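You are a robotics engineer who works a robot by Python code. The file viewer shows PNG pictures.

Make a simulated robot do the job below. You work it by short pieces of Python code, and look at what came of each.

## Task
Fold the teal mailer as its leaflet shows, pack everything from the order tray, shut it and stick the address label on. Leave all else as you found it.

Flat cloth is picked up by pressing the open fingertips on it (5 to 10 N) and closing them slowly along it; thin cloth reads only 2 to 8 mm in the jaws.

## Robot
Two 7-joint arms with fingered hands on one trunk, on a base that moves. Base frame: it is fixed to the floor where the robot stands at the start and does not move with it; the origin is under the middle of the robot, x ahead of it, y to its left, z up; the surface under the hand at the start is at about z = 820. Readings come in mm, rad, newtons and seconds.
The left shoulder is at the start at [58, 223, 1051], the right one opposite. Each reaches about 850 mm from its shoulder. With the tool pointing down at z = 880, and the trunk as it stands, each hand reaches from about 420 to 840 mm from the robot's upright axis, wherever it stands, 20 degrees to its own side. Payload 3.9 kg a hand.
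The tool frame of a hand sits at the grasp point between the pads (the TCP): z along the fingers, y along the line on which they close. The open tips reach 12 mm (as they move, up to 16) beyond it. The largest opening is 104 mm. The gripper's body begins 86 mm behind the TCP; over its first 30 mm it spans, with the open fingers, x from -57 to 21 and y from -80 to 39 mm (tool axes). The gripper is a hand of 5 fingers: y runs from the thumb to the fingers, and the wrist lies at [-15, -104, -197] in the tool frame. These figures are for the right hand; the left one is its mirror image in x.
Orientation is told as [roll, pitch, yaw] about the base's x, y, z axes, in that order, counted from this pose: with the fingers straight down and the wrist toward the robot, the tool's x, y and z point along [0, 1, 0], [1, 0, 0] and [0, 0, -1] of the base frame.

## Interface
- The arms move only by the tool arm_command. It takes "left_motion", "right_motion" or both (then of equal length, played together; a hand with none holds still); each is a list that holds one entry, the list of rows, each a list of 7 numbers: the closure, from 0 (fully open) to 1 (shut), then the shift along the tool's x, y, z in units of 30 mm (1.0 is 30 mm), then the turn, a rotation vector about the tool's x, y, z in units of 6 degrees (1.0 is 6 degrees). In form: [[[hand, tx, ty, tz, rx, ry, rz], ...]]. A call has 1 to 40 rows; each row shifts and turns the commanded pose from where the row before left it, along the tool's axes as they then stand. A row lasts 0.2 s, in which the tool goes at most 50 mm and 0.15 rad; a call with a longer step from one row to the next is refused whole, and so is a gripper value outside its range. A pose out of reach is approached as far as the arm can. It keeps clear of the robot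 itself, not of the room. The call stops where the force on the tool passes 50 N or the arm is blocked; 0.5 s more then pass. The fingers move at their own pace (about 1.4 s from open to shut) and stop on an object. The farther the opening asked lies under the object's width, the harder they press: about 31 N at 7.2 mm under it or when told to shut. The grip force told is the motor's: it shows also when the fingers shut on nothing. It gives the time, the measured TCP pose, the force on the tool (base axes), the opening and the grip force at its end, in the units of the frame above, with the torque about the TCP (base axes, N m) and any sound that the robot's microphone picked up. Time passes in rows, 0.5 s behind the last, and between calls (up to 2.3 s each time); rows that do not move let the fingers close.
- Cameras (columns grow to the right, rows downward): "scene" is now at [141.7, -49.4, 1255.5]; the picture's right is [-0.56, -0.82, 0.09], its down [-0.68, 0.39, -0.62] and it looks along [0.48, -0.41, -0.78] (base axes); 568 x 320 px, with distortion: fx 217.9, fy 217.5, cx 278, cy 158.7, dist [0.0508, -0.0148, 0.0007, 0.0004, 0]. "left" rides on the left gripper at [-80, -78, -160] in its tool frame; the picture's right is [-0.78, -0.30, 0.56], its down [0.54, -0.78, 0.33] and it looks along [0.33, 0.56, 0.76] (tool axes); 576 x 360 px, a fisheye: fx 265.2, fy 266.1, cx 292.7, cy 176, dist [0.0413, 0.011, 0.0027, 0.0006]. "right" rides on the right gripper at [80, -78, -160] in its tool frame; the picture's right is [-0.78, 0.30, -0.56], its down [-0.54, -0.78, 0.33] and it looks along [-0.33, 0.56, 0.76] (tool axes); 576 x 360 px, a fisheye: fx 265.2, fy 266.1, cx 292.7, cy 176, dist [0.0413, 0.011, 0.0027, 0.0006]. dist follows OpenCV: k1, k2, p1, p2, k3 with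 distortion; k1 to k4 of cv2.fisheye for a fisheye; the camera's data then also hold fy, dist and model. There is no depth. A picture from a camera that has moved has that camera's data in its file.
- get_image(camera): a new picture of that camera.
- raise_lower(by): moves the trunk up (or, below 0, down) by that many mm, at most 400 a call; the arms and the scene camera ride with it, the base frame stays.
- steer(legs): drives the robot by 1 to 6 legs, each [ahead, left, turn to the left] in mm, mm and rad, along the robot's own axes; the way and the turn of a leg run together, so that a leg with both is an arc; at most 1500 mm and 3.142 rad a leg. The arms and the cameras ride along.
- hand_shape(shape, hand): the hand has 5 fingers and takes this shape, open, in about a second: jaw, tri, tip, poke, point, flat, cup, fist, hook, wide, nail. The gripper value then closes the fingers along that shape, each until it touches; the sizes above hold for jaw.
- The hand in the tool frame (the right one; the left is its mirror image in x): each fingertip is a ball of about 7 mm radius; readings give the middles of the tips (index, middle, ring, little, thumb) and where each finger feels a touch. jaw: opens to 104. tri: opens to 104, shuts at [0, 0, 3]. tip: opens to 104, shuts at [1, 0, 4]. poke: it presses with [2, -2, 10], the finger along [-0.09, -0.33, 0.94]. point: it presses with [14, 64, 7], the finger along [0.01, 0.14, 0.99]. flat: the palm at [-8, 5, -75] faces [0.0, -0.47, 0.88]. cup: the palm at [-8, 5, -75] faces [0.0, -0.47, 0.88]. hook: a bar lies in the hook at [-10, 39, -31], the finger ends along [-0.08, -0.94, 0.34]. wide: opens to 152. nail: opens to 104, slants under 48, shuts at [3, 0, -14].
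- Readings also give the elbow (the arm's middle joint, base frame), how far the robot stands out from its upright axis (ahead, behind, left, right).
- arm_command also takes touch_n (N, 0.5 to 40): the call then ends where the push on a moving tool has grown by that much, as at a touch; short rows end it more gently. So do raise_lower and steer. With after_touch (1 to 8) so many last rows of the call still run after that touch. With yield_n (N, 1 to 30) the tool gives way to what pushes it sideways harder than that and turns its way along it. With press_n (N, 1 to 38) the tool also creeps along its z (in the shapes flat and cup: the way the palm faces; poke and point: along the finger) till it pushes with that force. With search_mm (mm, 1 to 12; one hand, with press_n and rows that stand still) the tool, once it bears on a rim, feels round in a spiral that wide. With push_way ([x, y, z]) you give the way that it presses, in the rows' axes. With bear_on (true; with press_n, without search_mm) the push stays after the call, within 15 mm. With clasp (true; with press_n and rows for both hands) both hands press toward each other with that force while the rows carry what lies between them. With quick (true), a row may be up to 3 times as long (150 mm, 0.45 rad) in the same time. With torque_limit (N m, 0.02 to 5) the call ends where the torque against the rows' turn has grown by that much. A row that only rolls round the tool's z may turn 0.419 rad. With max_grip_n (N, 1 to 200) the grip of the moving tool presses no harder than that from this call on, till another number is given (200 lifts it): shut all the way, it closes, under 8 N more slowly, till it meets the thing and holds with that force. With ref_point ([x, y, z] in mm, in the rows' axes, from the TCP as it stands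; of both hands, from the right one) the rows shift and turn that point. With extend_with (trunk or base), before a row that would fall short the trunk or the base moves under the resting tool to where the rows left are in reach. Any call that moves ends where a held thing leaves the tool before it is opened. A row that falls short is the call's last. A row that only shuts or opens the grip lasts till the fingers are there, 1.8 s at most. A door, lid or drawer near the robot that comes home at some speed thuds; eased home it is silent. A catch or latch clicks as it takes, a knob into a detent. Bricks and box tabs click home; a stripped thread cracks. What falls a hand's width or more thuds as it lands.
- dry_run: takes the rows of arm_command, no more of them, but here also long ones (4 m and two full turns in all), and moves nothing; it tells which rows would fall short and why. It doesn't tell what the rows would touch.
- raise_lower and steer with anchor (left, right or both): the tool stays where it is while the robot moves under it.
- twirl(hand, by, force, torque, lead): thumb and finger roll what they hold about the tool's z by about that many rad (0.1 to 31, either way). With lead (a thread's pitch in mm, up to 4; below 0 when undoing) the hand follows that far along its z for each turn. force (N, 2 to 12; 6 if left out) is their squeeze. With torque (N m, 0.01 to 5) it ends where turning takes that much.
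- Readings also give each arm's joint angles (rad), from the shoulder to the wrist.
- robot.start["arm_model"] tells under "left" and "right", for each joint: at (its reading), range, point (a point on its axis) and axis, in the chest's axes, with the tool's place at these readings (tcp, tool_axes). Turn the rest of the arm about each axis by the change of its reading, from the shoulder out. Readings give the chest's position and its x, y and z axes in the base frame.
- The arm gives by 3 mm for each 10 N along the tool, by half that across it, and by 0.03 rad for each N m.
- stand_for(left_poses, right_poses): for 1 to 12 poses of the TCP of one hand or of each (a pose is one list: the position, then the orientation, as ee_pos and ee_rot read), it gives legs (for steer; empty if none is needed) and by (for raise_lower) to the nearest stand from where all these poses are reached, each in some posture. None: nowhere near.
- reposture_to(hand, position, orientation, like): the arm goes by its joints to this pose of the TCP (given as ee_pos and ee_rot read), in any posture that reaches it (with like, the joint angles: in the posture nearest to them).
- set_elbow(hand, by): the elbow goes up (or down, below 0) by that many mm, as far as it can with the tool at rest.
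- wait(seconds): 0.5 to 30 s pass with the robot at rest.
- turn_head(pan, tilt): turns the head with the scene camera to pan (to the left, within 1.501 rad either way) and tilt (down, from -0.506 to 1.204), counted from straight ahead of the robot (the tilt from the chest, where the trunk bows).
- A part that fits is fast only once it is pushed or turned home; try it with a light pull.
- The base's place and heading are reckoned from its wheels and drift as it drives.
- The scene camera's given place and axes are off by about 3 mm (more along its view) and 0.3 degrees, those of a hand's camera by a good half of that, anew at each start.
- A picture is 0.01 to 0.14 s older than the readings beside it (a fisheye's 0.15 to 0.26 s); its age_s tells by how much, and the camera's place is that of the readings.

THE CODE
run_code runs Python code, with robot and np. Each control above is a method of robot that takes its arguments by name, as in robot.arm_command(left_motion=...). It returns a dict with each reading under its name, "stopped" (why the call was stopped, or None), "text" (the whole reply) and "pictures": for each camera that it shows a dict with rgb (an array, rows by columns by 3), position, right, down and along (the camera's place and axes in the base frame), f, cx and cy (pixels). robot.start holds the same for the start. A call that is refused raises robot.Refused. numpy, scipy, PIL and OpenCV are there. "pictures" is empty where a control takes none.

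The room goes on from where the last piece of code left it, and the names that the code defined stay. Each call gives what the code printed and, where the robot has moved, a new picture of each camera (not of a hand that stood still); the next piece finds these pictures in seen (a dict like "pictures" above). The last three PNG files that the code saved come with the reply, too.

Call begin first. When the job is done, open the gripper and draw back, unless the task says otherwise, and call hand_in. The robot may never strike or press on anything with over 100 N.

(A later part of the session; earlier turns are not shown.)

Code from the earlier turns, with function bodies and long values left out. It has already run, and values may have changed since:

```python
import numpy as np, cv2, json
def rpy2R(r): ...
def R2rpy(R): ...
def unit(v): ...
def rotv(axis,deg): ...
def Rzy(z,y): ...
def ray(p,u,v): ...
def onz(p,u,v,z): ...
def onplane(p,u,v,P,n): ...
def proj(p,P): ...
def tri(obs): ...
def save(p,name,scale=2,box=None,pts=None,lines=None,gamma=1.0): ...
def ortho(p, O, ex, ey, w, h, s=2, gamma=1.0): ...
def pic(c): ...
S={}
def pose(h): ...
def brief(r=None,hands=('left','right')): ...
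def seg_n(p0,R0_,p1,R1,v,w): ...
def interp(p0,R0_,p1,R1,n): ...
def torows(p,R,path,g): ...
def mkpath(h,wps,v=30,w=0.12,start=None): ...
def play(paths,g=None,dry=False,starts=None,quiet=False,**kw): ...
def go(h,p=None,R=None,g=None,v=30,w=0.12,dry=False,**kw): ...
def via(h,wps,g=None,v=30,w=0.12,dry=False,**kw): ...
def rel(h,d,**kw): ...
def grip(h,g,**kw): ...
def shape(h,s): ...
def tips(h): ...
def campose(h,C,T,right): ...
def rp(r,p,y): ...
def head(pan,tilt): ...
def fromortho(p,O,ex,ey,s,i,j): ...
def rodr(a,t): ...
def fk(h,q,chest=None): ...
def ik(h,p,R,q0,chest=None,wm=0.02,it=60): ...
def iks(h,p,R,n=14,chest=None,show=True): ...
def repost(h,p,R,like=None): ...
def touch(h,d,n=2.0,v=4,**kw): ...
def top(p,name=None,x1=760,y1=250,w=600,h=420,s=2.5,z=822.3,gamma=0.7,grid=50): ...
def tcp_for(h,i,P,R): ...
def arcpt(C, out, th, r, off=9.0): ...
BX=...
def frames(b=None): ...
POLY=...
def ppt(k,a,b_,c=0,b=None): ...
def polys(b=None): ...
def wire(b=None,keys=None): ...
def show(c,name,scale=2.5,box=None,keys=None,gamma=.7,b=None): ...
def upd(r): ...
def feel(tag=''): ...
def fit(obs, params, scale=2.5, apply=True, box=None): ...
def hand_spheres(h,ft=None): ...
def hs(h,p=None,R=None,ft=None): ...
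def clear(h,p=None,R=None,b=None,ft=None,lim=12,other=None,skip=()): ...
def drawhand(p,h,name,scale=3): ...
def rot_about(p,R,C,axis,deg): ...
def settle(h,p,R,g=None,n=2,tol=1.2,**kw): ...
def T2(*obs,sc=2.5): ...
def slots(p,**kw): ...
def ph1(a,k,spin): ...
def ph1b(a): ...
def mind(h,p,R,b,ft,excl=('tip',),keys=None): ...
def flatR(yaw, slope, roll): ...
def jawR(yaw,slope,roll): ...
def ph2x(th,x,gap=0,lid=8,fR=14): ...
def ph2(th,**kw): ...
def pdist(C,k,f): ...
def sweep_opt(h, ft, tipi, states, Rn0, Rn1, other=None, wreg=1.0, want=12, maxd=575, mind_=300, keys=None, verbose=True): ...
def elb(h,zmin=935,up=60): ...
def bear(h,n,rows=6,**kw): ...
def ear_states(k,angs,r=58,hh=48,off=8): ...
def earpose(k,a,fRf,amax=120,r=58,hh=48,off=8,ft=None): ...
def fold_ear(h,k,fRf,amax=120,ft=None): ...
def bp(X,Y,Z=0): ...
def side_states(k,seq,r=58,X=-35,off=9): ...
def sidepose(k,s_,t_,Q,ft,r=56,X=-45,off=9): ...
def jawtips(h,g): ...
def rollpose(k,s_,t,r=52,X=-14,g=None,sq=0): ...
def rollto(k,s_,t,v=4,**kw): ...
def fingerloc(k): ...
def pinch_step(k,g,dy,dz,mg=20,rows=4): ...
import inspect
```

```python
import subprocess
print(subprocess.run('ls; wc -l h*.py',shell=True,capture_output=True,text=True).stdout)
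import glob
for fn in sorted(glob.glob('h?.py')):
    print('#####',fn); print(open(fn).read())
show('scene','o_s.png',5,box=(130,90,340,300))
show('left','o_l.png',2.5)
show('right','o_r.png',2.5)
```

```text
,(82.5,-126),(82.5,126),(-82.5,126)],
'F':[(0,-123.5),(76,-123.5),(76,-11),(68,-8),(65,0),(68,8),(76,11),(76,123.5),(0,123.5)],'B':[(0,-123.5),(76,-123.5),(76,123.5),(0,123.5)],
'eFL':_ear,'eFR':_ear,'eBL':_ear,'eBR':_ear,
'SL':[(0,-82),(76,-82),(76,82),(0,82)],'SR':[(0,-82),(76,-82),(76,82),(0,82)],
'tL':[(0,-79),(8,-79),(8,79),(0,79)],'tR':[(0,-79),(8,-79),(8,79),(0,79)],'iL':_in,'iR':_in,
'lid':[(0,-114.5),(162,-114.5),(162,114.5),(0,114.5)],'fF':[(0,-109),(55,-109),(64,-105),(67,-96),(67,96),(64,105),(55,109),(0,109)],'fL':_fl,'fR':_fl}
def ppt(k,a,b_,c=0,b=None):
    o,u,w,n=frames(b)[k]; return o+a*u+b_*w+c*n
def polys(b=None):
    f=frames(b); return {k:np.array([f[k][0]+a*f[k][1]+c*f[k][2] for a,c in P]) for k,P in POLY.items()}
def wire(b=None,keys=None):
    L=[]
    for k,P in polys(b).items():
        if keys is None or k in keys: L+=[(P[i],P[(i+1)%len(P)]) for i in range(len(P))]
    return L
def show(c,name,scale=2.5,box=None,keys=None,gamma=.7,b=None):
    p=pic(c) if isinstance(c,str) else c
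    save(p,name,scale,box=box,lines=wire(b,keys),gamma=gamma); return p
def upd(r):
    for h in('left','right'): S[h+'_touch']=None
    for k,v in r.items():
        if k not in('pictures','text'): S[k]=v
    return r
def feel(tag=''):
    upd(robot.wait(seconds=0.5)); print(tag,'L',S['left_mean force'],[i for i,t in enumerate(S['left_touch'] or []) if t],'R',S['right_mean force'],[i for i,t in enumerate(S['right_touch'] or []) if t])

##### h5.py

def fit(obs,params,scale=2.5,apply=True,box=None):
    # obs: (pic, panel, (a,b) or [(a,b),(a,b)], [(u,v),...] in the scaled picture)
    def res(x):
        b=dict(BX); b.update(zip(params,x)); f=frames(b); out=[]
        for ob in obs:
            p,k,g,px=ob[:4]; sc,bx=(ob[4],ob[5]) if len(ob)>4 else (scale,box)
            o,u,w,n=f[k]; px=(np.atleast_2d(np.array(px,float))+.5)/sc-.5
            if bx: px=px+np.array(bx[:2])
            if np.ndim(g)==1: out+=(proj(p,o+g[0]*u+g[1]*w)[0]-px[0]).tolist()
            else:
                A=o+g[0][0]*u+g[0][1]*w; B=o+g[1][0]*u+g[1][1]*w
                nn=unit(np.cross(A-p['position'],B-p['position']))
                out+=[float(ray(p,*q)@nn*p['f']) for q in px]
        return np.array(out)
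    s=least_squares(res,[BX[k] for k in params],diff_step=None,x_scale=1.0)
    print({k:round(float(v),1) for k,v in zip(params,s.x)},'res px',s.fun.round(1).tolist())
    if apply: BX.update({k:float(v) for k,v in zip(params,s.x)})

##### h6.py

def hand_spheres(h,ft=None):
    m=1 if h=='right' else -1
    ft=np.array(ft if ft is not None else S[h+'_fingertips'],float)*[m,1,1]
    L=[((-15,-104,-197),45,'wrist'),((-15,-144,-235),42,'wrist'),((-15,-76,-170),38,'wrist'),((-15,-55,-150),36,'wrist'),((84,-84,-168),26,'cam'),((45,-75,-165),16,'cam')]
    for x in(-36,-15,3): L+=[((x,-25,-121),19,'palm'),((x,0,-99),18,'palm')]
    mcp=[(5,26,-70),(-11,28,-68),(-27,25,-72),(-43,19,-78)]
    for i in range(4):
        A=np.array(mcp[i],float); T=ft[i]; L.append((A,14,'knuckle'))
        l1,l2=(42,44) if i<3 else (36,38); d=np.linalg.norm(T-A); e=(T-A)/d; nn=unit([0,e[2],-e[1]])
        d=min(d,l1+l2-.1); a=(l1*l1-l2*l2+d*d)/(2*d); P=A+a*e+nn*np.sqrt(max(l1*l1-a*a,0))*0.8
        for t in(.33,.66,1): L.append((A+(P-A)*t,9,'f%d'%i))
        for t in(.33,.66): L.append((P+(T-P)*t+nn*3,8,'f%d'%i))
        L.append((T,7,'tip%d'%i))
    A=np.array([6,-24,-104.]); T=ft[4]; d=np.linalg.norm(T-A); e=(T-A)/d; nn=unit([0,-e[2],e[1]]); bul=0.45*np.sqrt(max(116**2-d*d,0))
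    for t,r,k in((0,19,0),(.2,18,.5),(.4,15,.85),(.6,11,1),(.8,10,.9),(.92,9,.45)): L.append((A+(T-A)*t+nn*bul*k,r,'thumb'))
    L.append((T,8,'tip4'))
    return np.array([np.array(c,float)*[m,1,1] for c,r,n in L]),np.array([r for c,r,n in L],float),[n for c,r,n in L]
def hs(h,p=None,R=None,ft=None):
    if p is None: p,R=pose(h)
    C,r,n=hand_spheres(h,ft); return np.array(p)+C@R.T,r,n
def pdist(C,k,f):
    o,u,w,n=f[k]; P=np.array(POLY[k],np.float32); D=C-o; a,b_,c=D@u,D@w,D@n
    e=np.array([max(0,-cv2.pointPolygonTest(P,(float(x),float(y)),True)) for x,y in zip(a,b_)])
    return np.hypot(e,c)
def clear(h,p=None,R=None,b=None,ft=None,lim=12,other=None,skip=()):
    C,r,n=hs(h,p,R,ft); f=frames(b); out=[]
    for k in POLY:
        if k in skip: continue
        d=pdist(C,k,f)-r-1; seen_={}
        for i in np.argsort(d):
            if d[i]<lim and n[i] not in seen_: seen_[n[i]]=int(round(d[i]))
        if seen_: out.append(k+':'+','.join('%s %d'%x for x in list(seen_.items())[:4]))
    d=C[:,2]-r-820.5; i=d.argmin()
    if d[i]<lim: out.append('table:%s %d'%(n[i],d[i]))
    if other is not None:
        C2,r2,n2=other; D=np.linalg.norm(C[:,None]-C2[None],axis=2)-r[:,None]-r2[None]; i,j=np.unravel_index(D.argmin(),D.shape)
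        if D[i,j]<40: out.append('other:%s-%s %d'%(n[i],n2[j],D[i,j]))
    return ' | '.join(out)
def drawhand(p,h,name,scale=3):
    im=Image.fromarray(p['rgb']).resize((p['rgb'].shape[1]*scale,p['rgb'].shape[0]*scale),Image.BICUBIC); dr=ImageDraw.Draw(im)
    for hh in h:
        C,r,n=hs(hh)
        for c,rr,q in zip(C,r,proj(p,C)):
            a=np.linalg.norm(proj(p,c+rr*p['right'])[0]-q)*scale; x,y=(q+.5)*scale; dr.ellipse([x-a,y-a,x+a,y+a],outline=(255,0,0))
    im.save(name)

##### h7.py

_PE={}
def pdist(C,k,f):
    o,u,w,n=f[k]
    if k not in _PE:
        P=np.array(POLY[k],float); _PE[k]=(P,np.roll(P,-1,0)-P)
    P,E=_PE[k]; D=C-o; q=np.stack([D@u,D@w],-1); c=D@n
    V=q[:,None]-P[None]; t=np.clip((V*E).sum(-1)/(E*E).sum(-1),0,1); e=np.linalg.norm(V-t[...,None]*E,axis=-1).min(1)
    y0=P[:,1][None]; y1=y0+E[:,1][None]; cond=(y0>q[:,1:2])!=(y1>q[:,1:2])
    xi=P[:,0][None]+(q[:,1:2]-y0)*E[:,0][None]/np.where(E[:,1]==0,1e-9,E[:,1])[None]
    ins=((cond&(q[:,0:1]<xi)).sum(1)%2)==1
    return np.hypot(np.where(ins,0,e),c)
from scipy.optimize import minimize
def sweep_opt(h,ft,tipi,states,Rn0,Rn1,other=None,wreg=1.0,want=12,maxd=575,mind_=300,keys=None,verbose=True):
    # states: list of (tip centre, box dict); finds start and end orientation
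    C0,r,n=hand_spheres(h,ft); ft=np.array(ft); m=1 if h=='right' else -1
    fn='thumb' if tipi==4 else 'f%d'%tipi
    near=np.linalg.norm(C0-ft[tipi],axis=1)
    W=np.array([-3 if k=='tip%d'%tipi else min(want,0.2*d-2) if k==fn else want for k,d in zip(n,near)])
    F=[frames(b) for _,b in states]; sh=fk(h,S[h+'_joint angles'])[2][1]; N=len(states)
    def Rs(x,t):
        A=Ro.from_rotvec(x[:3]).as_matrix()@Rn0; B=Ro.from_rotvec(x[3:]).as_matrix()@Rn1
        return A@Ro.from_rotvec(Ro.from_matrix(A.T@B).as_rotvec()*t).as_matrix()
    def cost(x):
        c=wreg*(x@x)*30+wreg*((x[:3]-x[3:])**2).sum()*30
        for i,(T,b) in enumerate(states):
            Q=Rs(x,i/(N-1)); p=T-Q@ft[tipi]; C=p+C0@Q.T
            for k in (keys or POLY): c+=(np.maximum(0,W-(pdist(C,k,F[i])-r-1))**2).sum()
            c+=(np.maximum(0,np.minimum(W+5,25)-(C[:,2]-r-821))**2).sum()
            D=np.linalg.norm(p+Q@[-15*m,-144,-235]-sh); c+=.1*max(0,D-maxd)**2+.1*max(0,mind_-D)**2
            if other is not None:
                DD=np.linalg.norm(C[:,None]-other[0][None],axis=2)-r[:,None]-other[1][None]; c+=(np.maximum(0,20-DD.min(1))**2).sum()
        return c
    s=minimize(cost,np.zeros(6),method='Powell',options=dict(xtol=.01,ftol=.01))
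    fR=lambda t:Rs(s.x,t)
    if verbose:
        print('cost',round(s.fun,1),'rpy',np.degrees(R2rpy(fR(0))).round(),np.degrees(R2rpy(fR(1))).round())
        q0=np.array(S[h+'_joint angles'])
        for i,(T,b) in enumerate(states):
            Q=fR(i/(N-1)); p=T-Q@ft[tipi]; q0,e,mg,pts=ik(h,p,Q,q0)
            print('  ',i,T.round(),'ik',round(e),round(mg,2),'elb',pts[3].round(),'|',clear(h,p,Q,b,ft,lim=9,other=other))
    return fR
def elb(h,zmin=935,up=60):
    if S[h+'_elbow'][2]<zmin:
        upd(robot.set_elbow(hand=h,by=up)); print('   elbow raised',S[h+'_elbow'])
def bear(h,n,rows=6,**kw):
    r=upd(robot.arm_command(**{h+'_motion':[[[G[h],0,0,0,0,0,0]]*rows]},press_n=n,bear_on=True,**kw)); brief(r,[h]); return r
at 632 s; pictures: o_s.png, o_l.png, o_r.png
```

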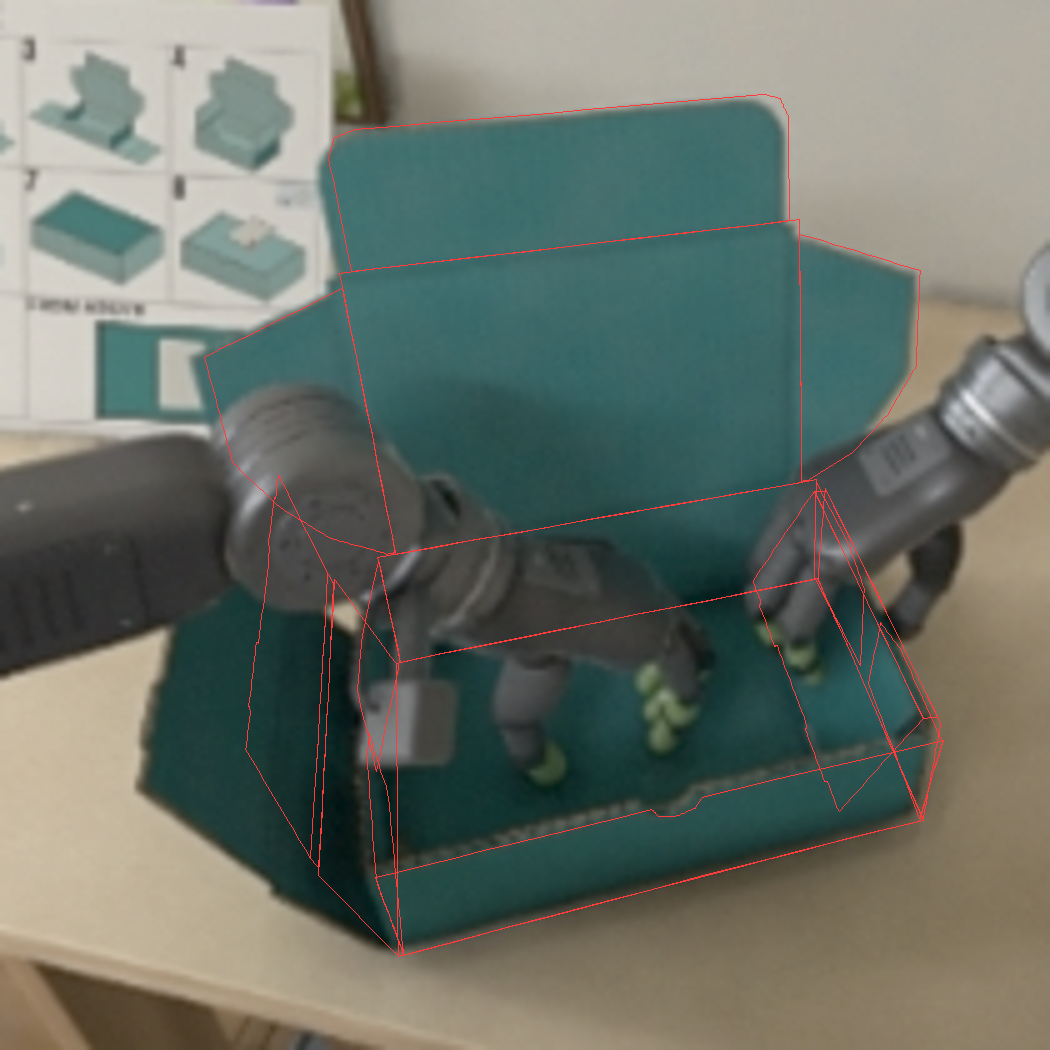

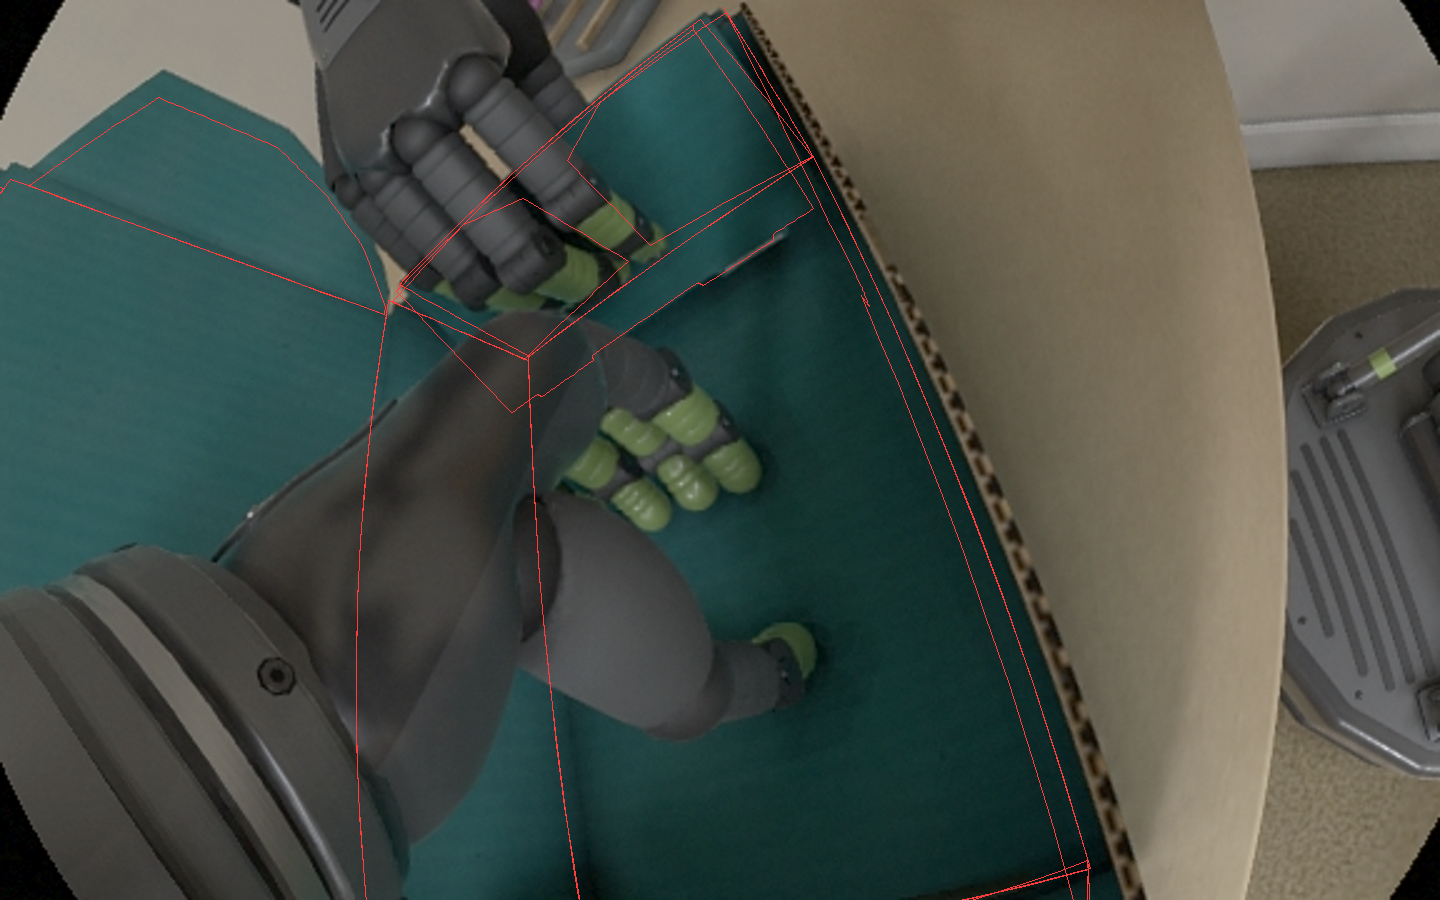

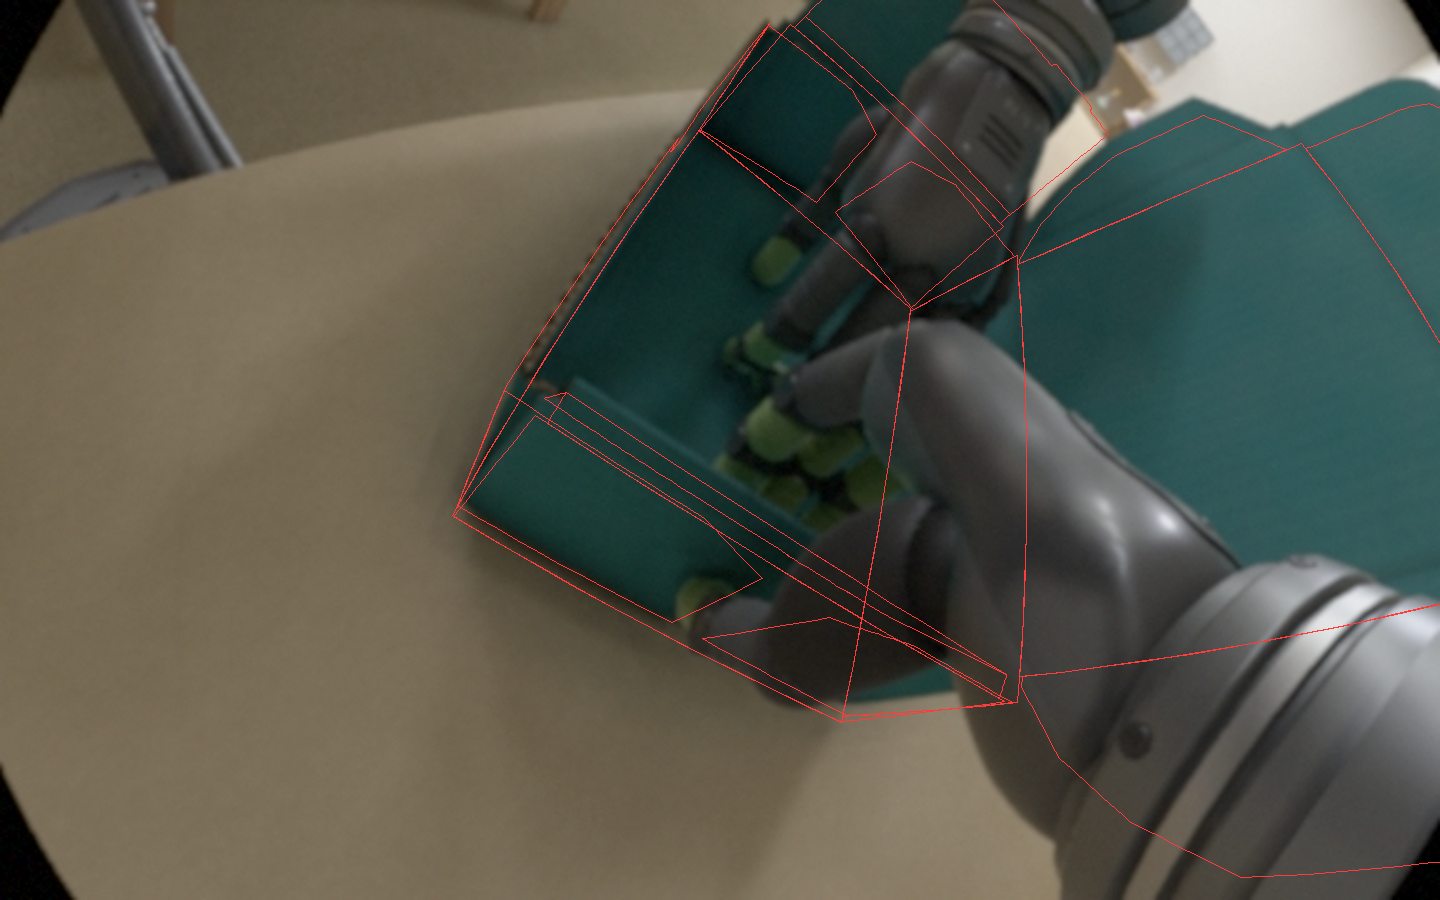

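```python
pl=pic('left'); pr=pic('right'); ps=pic('scene')
save(pl,'a.png',8,box=(230,0,370,130),gamma=.55)
save(pr,'b.png',8,box=(175,125,315,260),gamma=.55)
save(ps,'c.png',7,box=(140,170,330,295),gamma=.55)
feel(); print(S['right_fingertips'],S['right_touch'],S['right_ft_torque'])
```

```text
L [-0.59, 1.02, 17.38] [0, 1, 4] R [0.89, -3.57, 0.21] [0, 1, 2, 4]
[[5.9, 24.6, 4.1], [-11.5, 24.9, 2.7], [-26.9, 24.1, -0.1], [-42.1, 27.5, -12.3], [0.8, -13.2, 2.3]] [[5.9, 20.0, 4.8], [-10.7, 20.4, 4.4], [-27.6, 18.9, 1.9], None, [1.7, -8.2, 3.1]] [0.04, -0.03, 0.06]
at 633 s; pictures: scene, a.png, b.png, c.png
```

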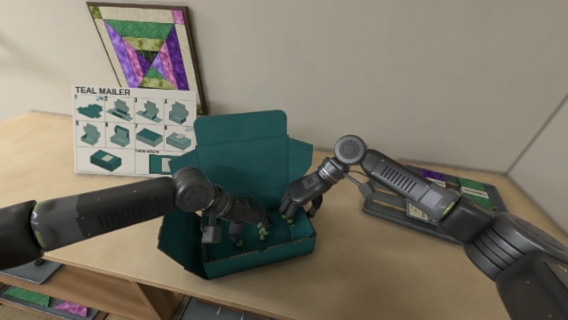

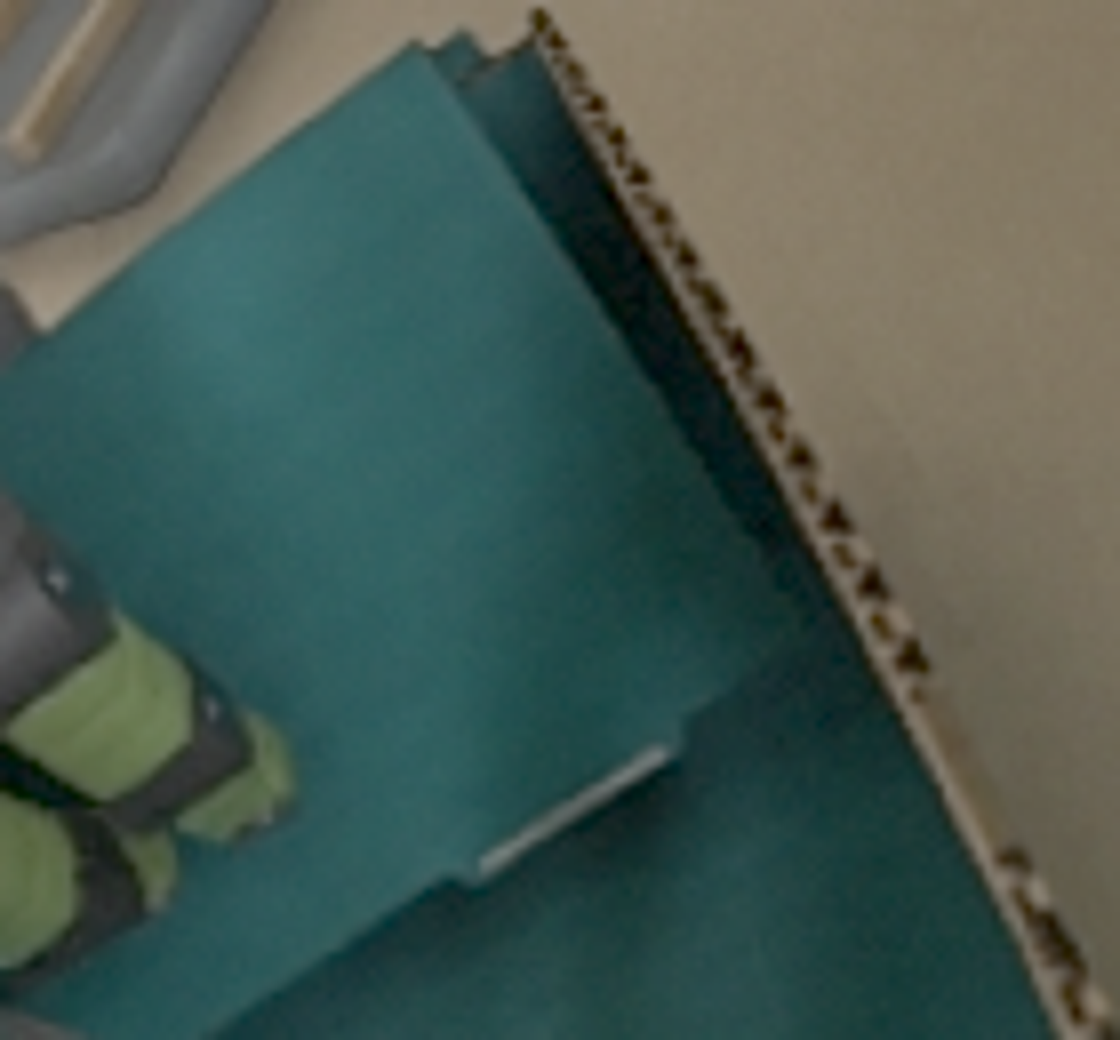

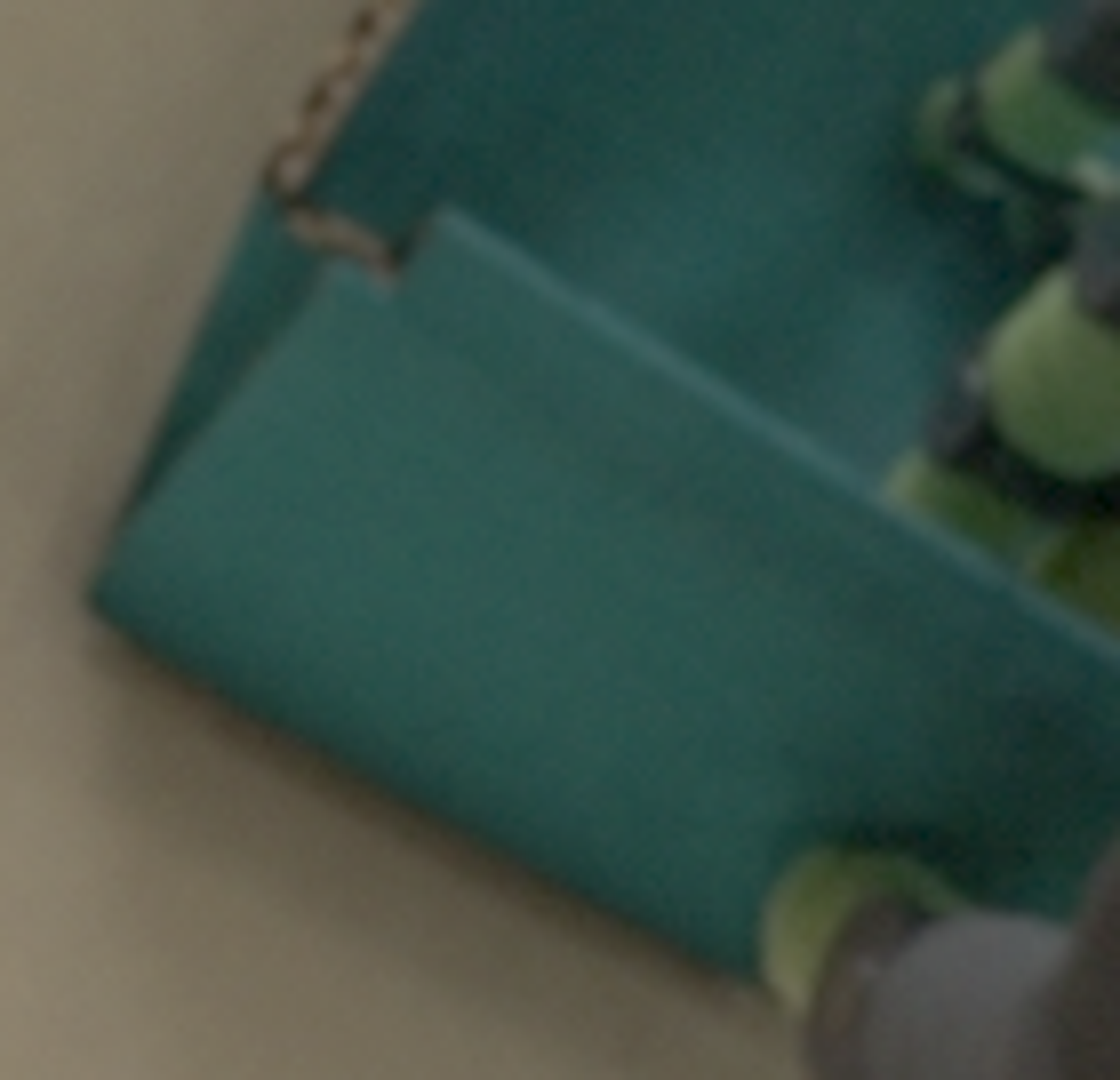

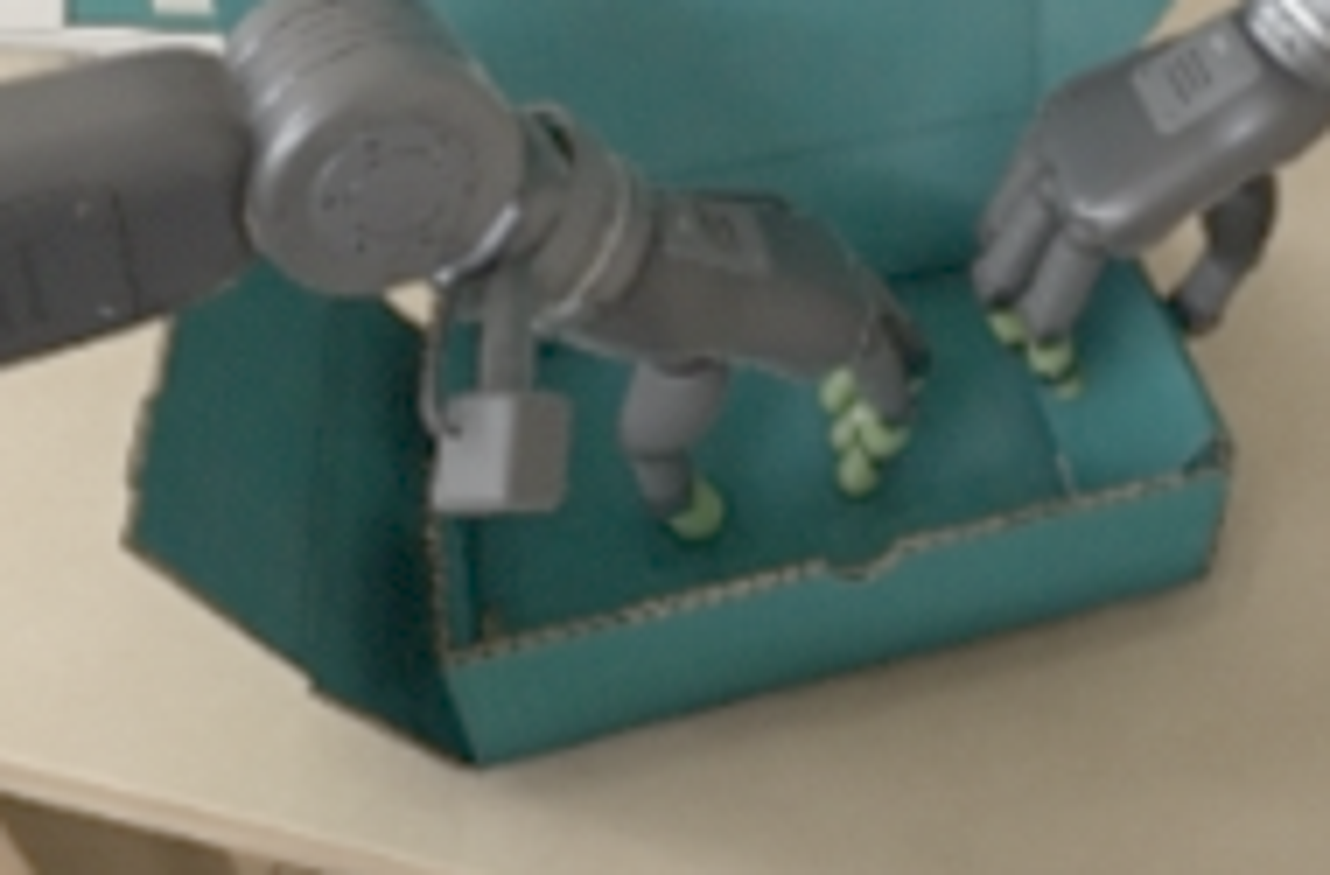

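```python
def Z(p,u,v,sc,box): return (p,(u+.5)/sc-.5+box[0],(v+.5)/sc-.5+box[1])
def loc(P):
    o,X,Y,Zz=frames()['floor']; d=np.array(P)-o; return np.array([d@X,d@Y,d@Zz]).round(1)
L=lambda u,v:Z(pl,u,v,8,(230,0)); Rr=lambda u,v:Z(pr,u,v,8,(175,125)); Sc=lambda u,v:Z(ps,u,v,7,(140,170))
for n,o in [('flap top',[L(415,42),Rr(440,205)]),('wall top',[L(465,35),Rr(330,255)]),('front top',[L(538,15),Rr(280,175)]),('tab front',[L(675,745),Sc(1072,495)]),('tab back',[L(478,875),Sc(1062,455)]),('bottom',[Rr(90,600),Sc(1208,575)])]:
    X,e=tri(o); print(n,loc(X),np.round(e,1))
print(loc(onz(*Rr(90,600),820.5)),loc(onz(*Sc(1208,575),820.5)),loc(onz(*Sc(478,768),820.5)))
print([loc(t) for t in tips('right')])
```

```text
flap top [ -82.5 -116.5   81.6] [2.9 2.9]
wall top [ -86.5 -121.2   76.7] [2.8 2.8]
front top [ -92.9 -117.2   75.5] [3.6 3.6]
tab front [-60.5 -74.2  27.7] [8. 8.]
tab back [-34.  -80.7  18. ] [4.8 4.8]
bottom [ -80.9 -121.1    6. ] [1.1 1.1]
[ -81.4 -119.    -1. ] [ -75.9 -123.    -1. ] [-77.4 129.1  -1. ]
[array([-18.4, -88.1,  39.5]), array([ -1. , -87.9,  41. ]), array([ 14.4, -88.9,  43.8]), array([ 29.5, -86.1,  56.3]), array([ -13.4, -126. ,   39.4])]
at 633 s; pictures: none, as the robot has not moved
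```

```python
for i in range(3):
    r=pinch_step('R',1.0,2,-4,mg=22)
    if r['stopped']: print(r['stopped']); break
pl=pic('left'); pr=pic('right')
save(pl,'a.png',6,box=(210,0,370,150),gamma=.55)
save(pr,'b.png',6,box=(155,105,335,280),gamma=.55)
```

```text
g1.00 w29.3 grip 21.2 L [0.43, 0.28, 17.14] [0, 1, 4] R [-0.2, -3.22, 4.36] [0, 1, 2, 4]
     [(36.1, 39.1), (36.6, 39.6), (-1.2, 37.5)]
g1.00 w30.5 grip 22.1 L [0.73, -0.12, 17.05] [0, 1, 4] R [0.28, -1.22, 9.71] [0, 1, 2, 4]
     [(36.8, 38.0), (35.8, 38.7), (-1.1, 37.6)]
g1.00 w30.9 grip 21.5 L [1.07, 0.42, 18.1] [0, 1, 4] R [-0.27, 1.51, 13.97] [0, 1, 2, 4]
     [(35.6, 37.9), (35.7, 39.7), (-1.4, 36.9)]
at 638 s; pictures: scene, a.png, b.png
```

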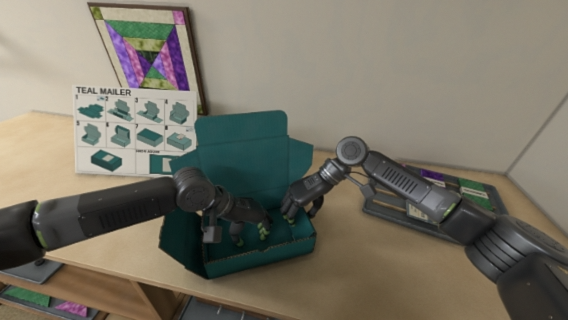

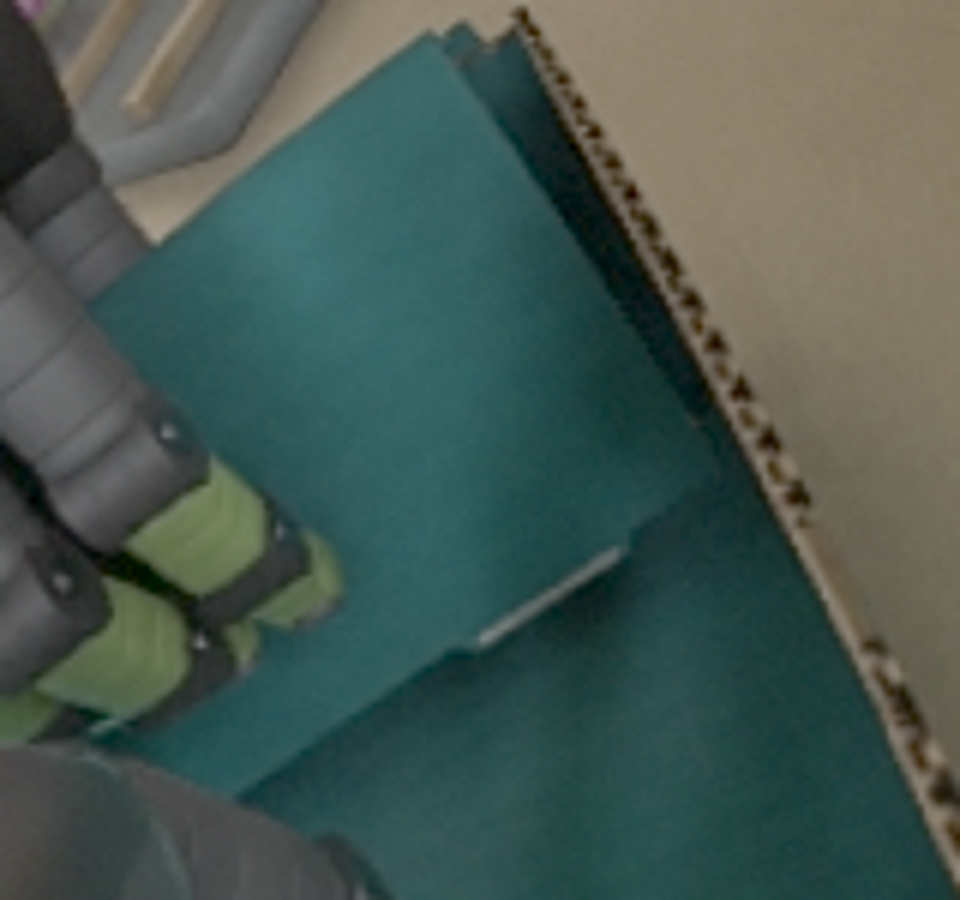

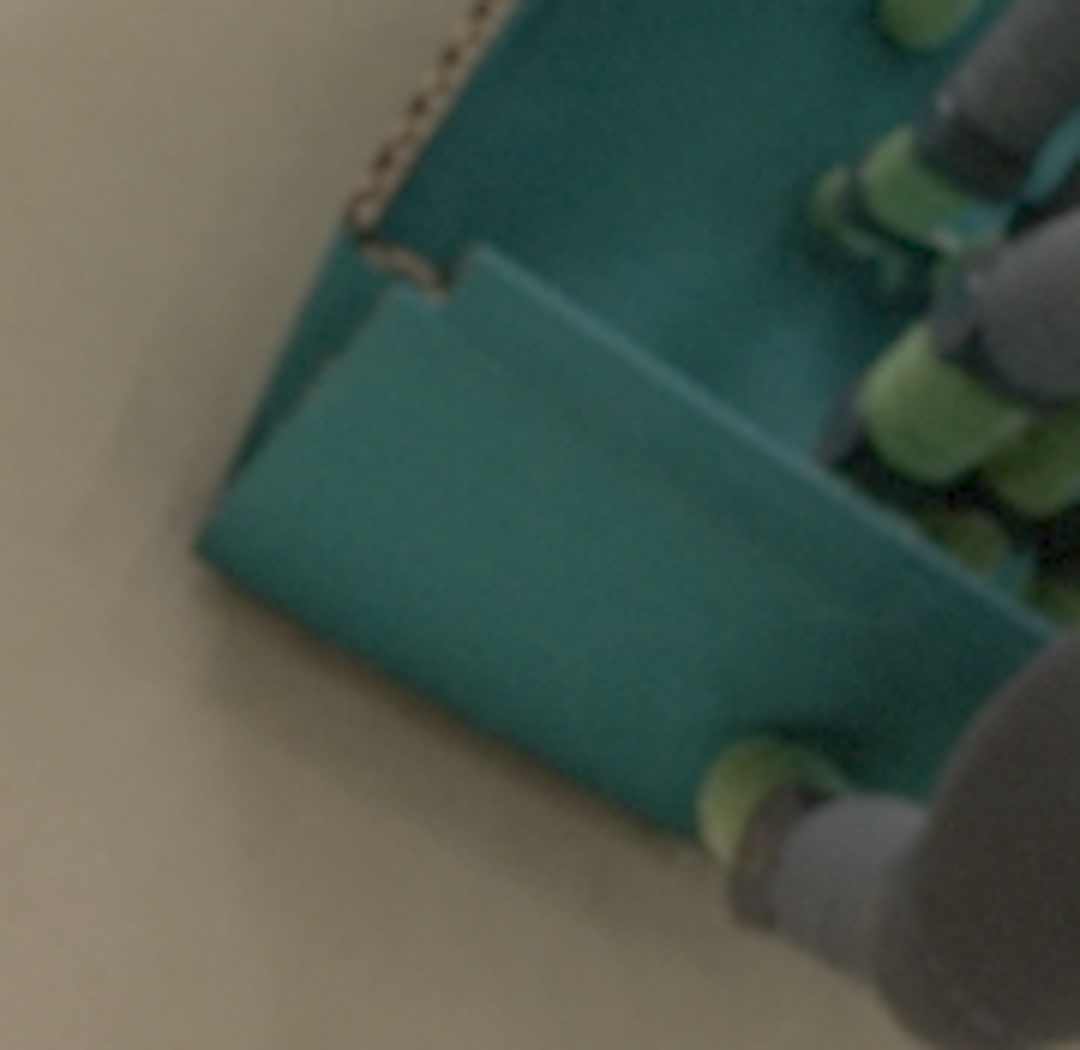

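```python
r=pinch_step('R',1.0,-1,9,mg=22)
print(clear('left',lim=25))
BX.update(y=-46.5,tR=44,iR=110,SR=91)
fit([(ps,'iL',(72,-77),[(128,540)]),(ps,'SL',(76,-82),[(312,688)])],['SL','tL'],scale=7,box=(140,170),apply=False)
print(S['left_elbow'],S['left_joint angles'],pose('left')[0])
print(fk('left',S['left_joint angles'])[2].round())
```

```text
g1.00 w28.2 grip 22.2 L [0.12, 0.08, 18.81] [0, 1, 4] R [-0.88, 2.28, 2.39] [0, 1, 2, 4]
     [(34.9, 38.2), (35.5, 39.2), (-0.5, 38.4)]
floor:tip4 1,tip0 1,tip1 2,tip2 4 | iL:wrist 17 | table:tip4 2
{'SL': 63.2, 'tL': 1.9} res px [0.4, 0.9, 0.4, 0.5]
[383.9, 344.5, 1071.6] [1.587, 0.518, -1.653, 1.667, 1.614, -0.819, -0.234] [533.9 -28.7 834. ]
[[  91.  130. 1099.]
 [  91.  200. 1098.]
 [ 176.  248. 1091.]
 [ 384.  345. 1070.]
 [ 441.  265. 1056.]
 [ 523.   78. 1032.]
 [ 531.   46.  988.]]
at 640 s; pictures: scene
```

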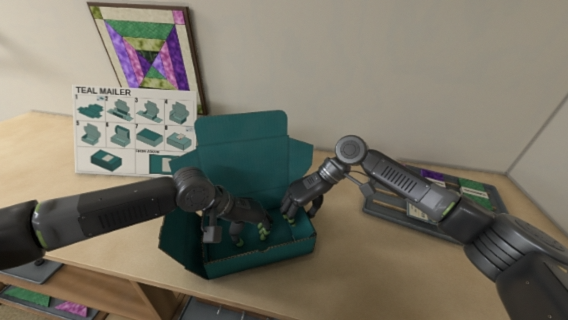

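```python
BX.update(SL=63,tL=2,iL=2)
def lookopt(h,T,Cs,other=None,ft=None,offs=((0,0),),verbose=True,n=6):
    out=[]
    for C in Cs:
        z=unit(T-C)
        for roll in range(0,360,20):
            x0=unit(np.cross(z,[0,0,1])); x=rotv(z,roll)@x0
            for ou,ov in offs:
                y=np.cross(z,x); z2=unit(z-np.tan(np.radians(ou))*x-np.tan(np.radians(ov))*y)
                p,R=campose(h,C,C+z2*100,x)
                Cc,r,nm=hs(h,p,R,ft); f=frames()
                d=min((pdist(Cc,k,f)-r).min() for k in POLY); d=min(d,(Cc[:,2]-r-820.5).min())
                if other is not None: d=min(d,(np.linalg.norm(Cc[:,None]-other[0][None],axis=2)-r[:,None]-other[1][None]).min()-10)
                if d<18: continue
                q,e,mg,pts=ik(h,p,R,S[h+'_joint angles'],it=40)
                if e<3: out.append((np.abs(q-S[h+'_joint angles']).max(),d,mg,C,roll,(ou,ov),p,R,q,pts[3]))
    out.sort(key=lambda o:o[0]-2*min(o[2],.3))
    if verbose:
        for o in out[:n]: print('dq %.2f d %.0f mg %.2f'%o[:3],o[3].round(),o[4],o[5],o[6].round(),np.degrees(R2rpy(o[7])).round(),o[9].round())
    return out
T=bp(-70,-118,76)
O=lookopt('left',T,[bp(-190,-112,115),bp(-180,-105,130),bp(-200,-112,100)],other=hs('right'),offs=[(0,0),(30,0),(-30,0),(30,-15),(30,15),(0,-20),(0,20),(45,0)],n=10)
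```

```text
dq 1.93 d 19 mg 0.26 [ 385. -172.  952.] 80 (45, 0) [ 565. -114. 1003.] [ 66. -35. -54.] [ 411.  191. 1027.]
dq 1.53 d 20 mg 0.03 [ 385. -172.  952.] 60 (30, -15) [541. -59. 919.] [ 37. -29. -20.] [ 418.  190. 1066.]
dq 2.21 d 34 mg 0.19 [ 376. -180.  936.] 80 (45, 0) [ 542. -110. 1012.] [ 74. -40. -55.] [398. 176. 984.]
dq 2.42 d 21 mg 0.29 [ 366. -181.  922.] 60 (30, 0) [537. -92. 952.] [ 48. -51. -36.] [349. 195. 896.]
dq 2.21 d 48 mg 0.16 [ 385. -172.  952.] 60 (45, 0) [552. -74. 978.] [ 49. -48. -33.] [382. 200. 947.]
dq 2.51 d 47 mg 0.26 [ 366. -181.  922.] 80 (45, 0) [ 521. -112. 1019.] [ 83. -43. -61.] [375. 173. 935.]
dq 2.58 d 53 mg 0.23 [ 376. -180.  936.] 60 (45, 0) [531. -72. 986.] [ 56. -54. -35.] [344. 183. 890.]
dq 2.53 d 23 mg 0.19 [ 385. -172.  952.] 40 (45, 0) [535. -47. 943.] [ 22. -53.  -3.] [319. 189. 862.]
dq 2.81 d 51 mg 0.32 [ 366. -181.  922.] 60 (45, 0) [513. -73. 992.] [ 65. -60. -43.] [319. 181. 863.]
at 640 s; pictures: none, as the robot has not moved
```

```python
def chk(h,wps,ft=None,lim=12,other='auto',step=20,b=None,skip=(),start=None,q0=None):
    oh='left' if h=='right' else 'right'
    if isinstance(other,str): other=hs(oh)
    pa=mkpath(h,wps,v=step,w=0.15,start=start); q=np.array(S[h+'_joint angles'] if q0 is None else q0); worst=0; mm=9; ez=1e9
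    for i,(p,R) in enumerate(pa):
        c=clear(h,p,R,b,ft,lim,other,skip); q,e,mg,pts=ik(h,p,R,q,it=25); worst=max(worst,e); mm=min(mm,mg); ez=min(ez,pts[3][2])
        if c or e>3: print('  ',i,p.round(),'ik %.0f'%e,c)
    print('n',len(pa),'ik worst %.1f margin %.2f elbow zmin %.0f'%(worst,mm,ez),'end elbow',pts[3].round())
o=O[4]; p0,Rl=pose('left')
wps=[(p0+[0,-10,70],Rl),(p0+[-15,-10,150],Rl),(o[6],o[7])]
chk('left',wps)
via('left',wps,dry=True)
```

```text
0 [534. -31. 852.] ik 0 other:f1-f1 27
   1 [534. -34. 869.] ik 0 other:f1-f1 24
   2 [534. -36. 886.] ik 0 other:f1-f1 26
   3 [534. -39. 904.] ik 0 other:f1-f1 30
   4 [531. -39. 920.] ik 0 other:f1-knuckle 37
n 20 ik worst 0.0 margin 0.11 elbow zmin 974 end elbow [395. 201. 974.]
every row is in reach
left fingertips at the last pose, as now bent (base frame): [[571.0, -89.0, 984.0], [571.0, -75.0, 995.0], [568.0, -62.0, 1005.0], [558.0, -55.0, 1021.0], [537.0, -63.0, 945.0]]
at 640 s; pictures: scene
```

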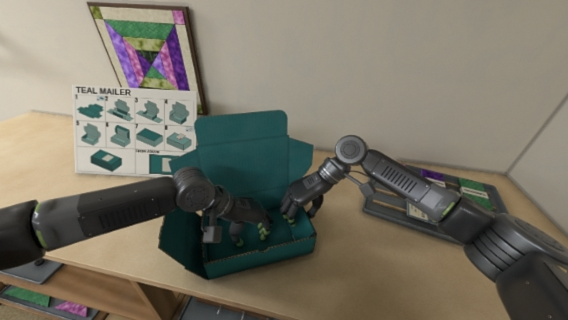

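```python
via('left',wps[:2],v=20); settle('left',*wps[1]); via('left',wps[2:],v=20,w=0.1); feel(); print(S['left_elbow'])
pl2=pic('left'); save(pl2,'a.png',2.5,gamma=.6)
c=proj(pl2,bp(-70,-115,70))[0].astype(int); bx2=(c[0]-70,c[1]-70,c[0]+70,c[1]+70); print(bx2)
save(pl2,'b.png',8,box=bx2,gamma=.5)
```

```text
| right_touch: [[5.7, 18.9, 5.1], [-11.1, 18.3, 4.5], [-27.2, 17.8, -0.3], -, [0.9, -6.1, 2.2]]
  | left joints allow a turn about the tool's z of: [2.443, -3.316]
left [518.1, -38.4, 972.4] rpy [0.1, 0.5, -76.3] F [-0.3, 0.7, 0.1] w 51.6 g 0.1
  | right_touch: [[5.3, 19.1, 5.2], [-10.6, 17.9, 4.2], [-27.7, 16.9, 0.7], -, [1.1, -6.8, 3.1]]
  | left joints allow a turn about the tool's z of: [3.491, -1.047]
left [552.3, -73.2, 978.7] rpy [48.6, -47.6, -33.2] F [-0.3, -0.6, 0.7] w 51.8 g 0.0
 L [-0.3, -0.18, -0.52] [] R [0.12, 0.4, 3.54] [0, 1, 2, 4]
[408.7, 198.7, 1031.0]
(np.int64(446), np.int64(117), np.int64(586), np.int64(257))
at 648 s; pictures: scene, left, a.png, b.png
```

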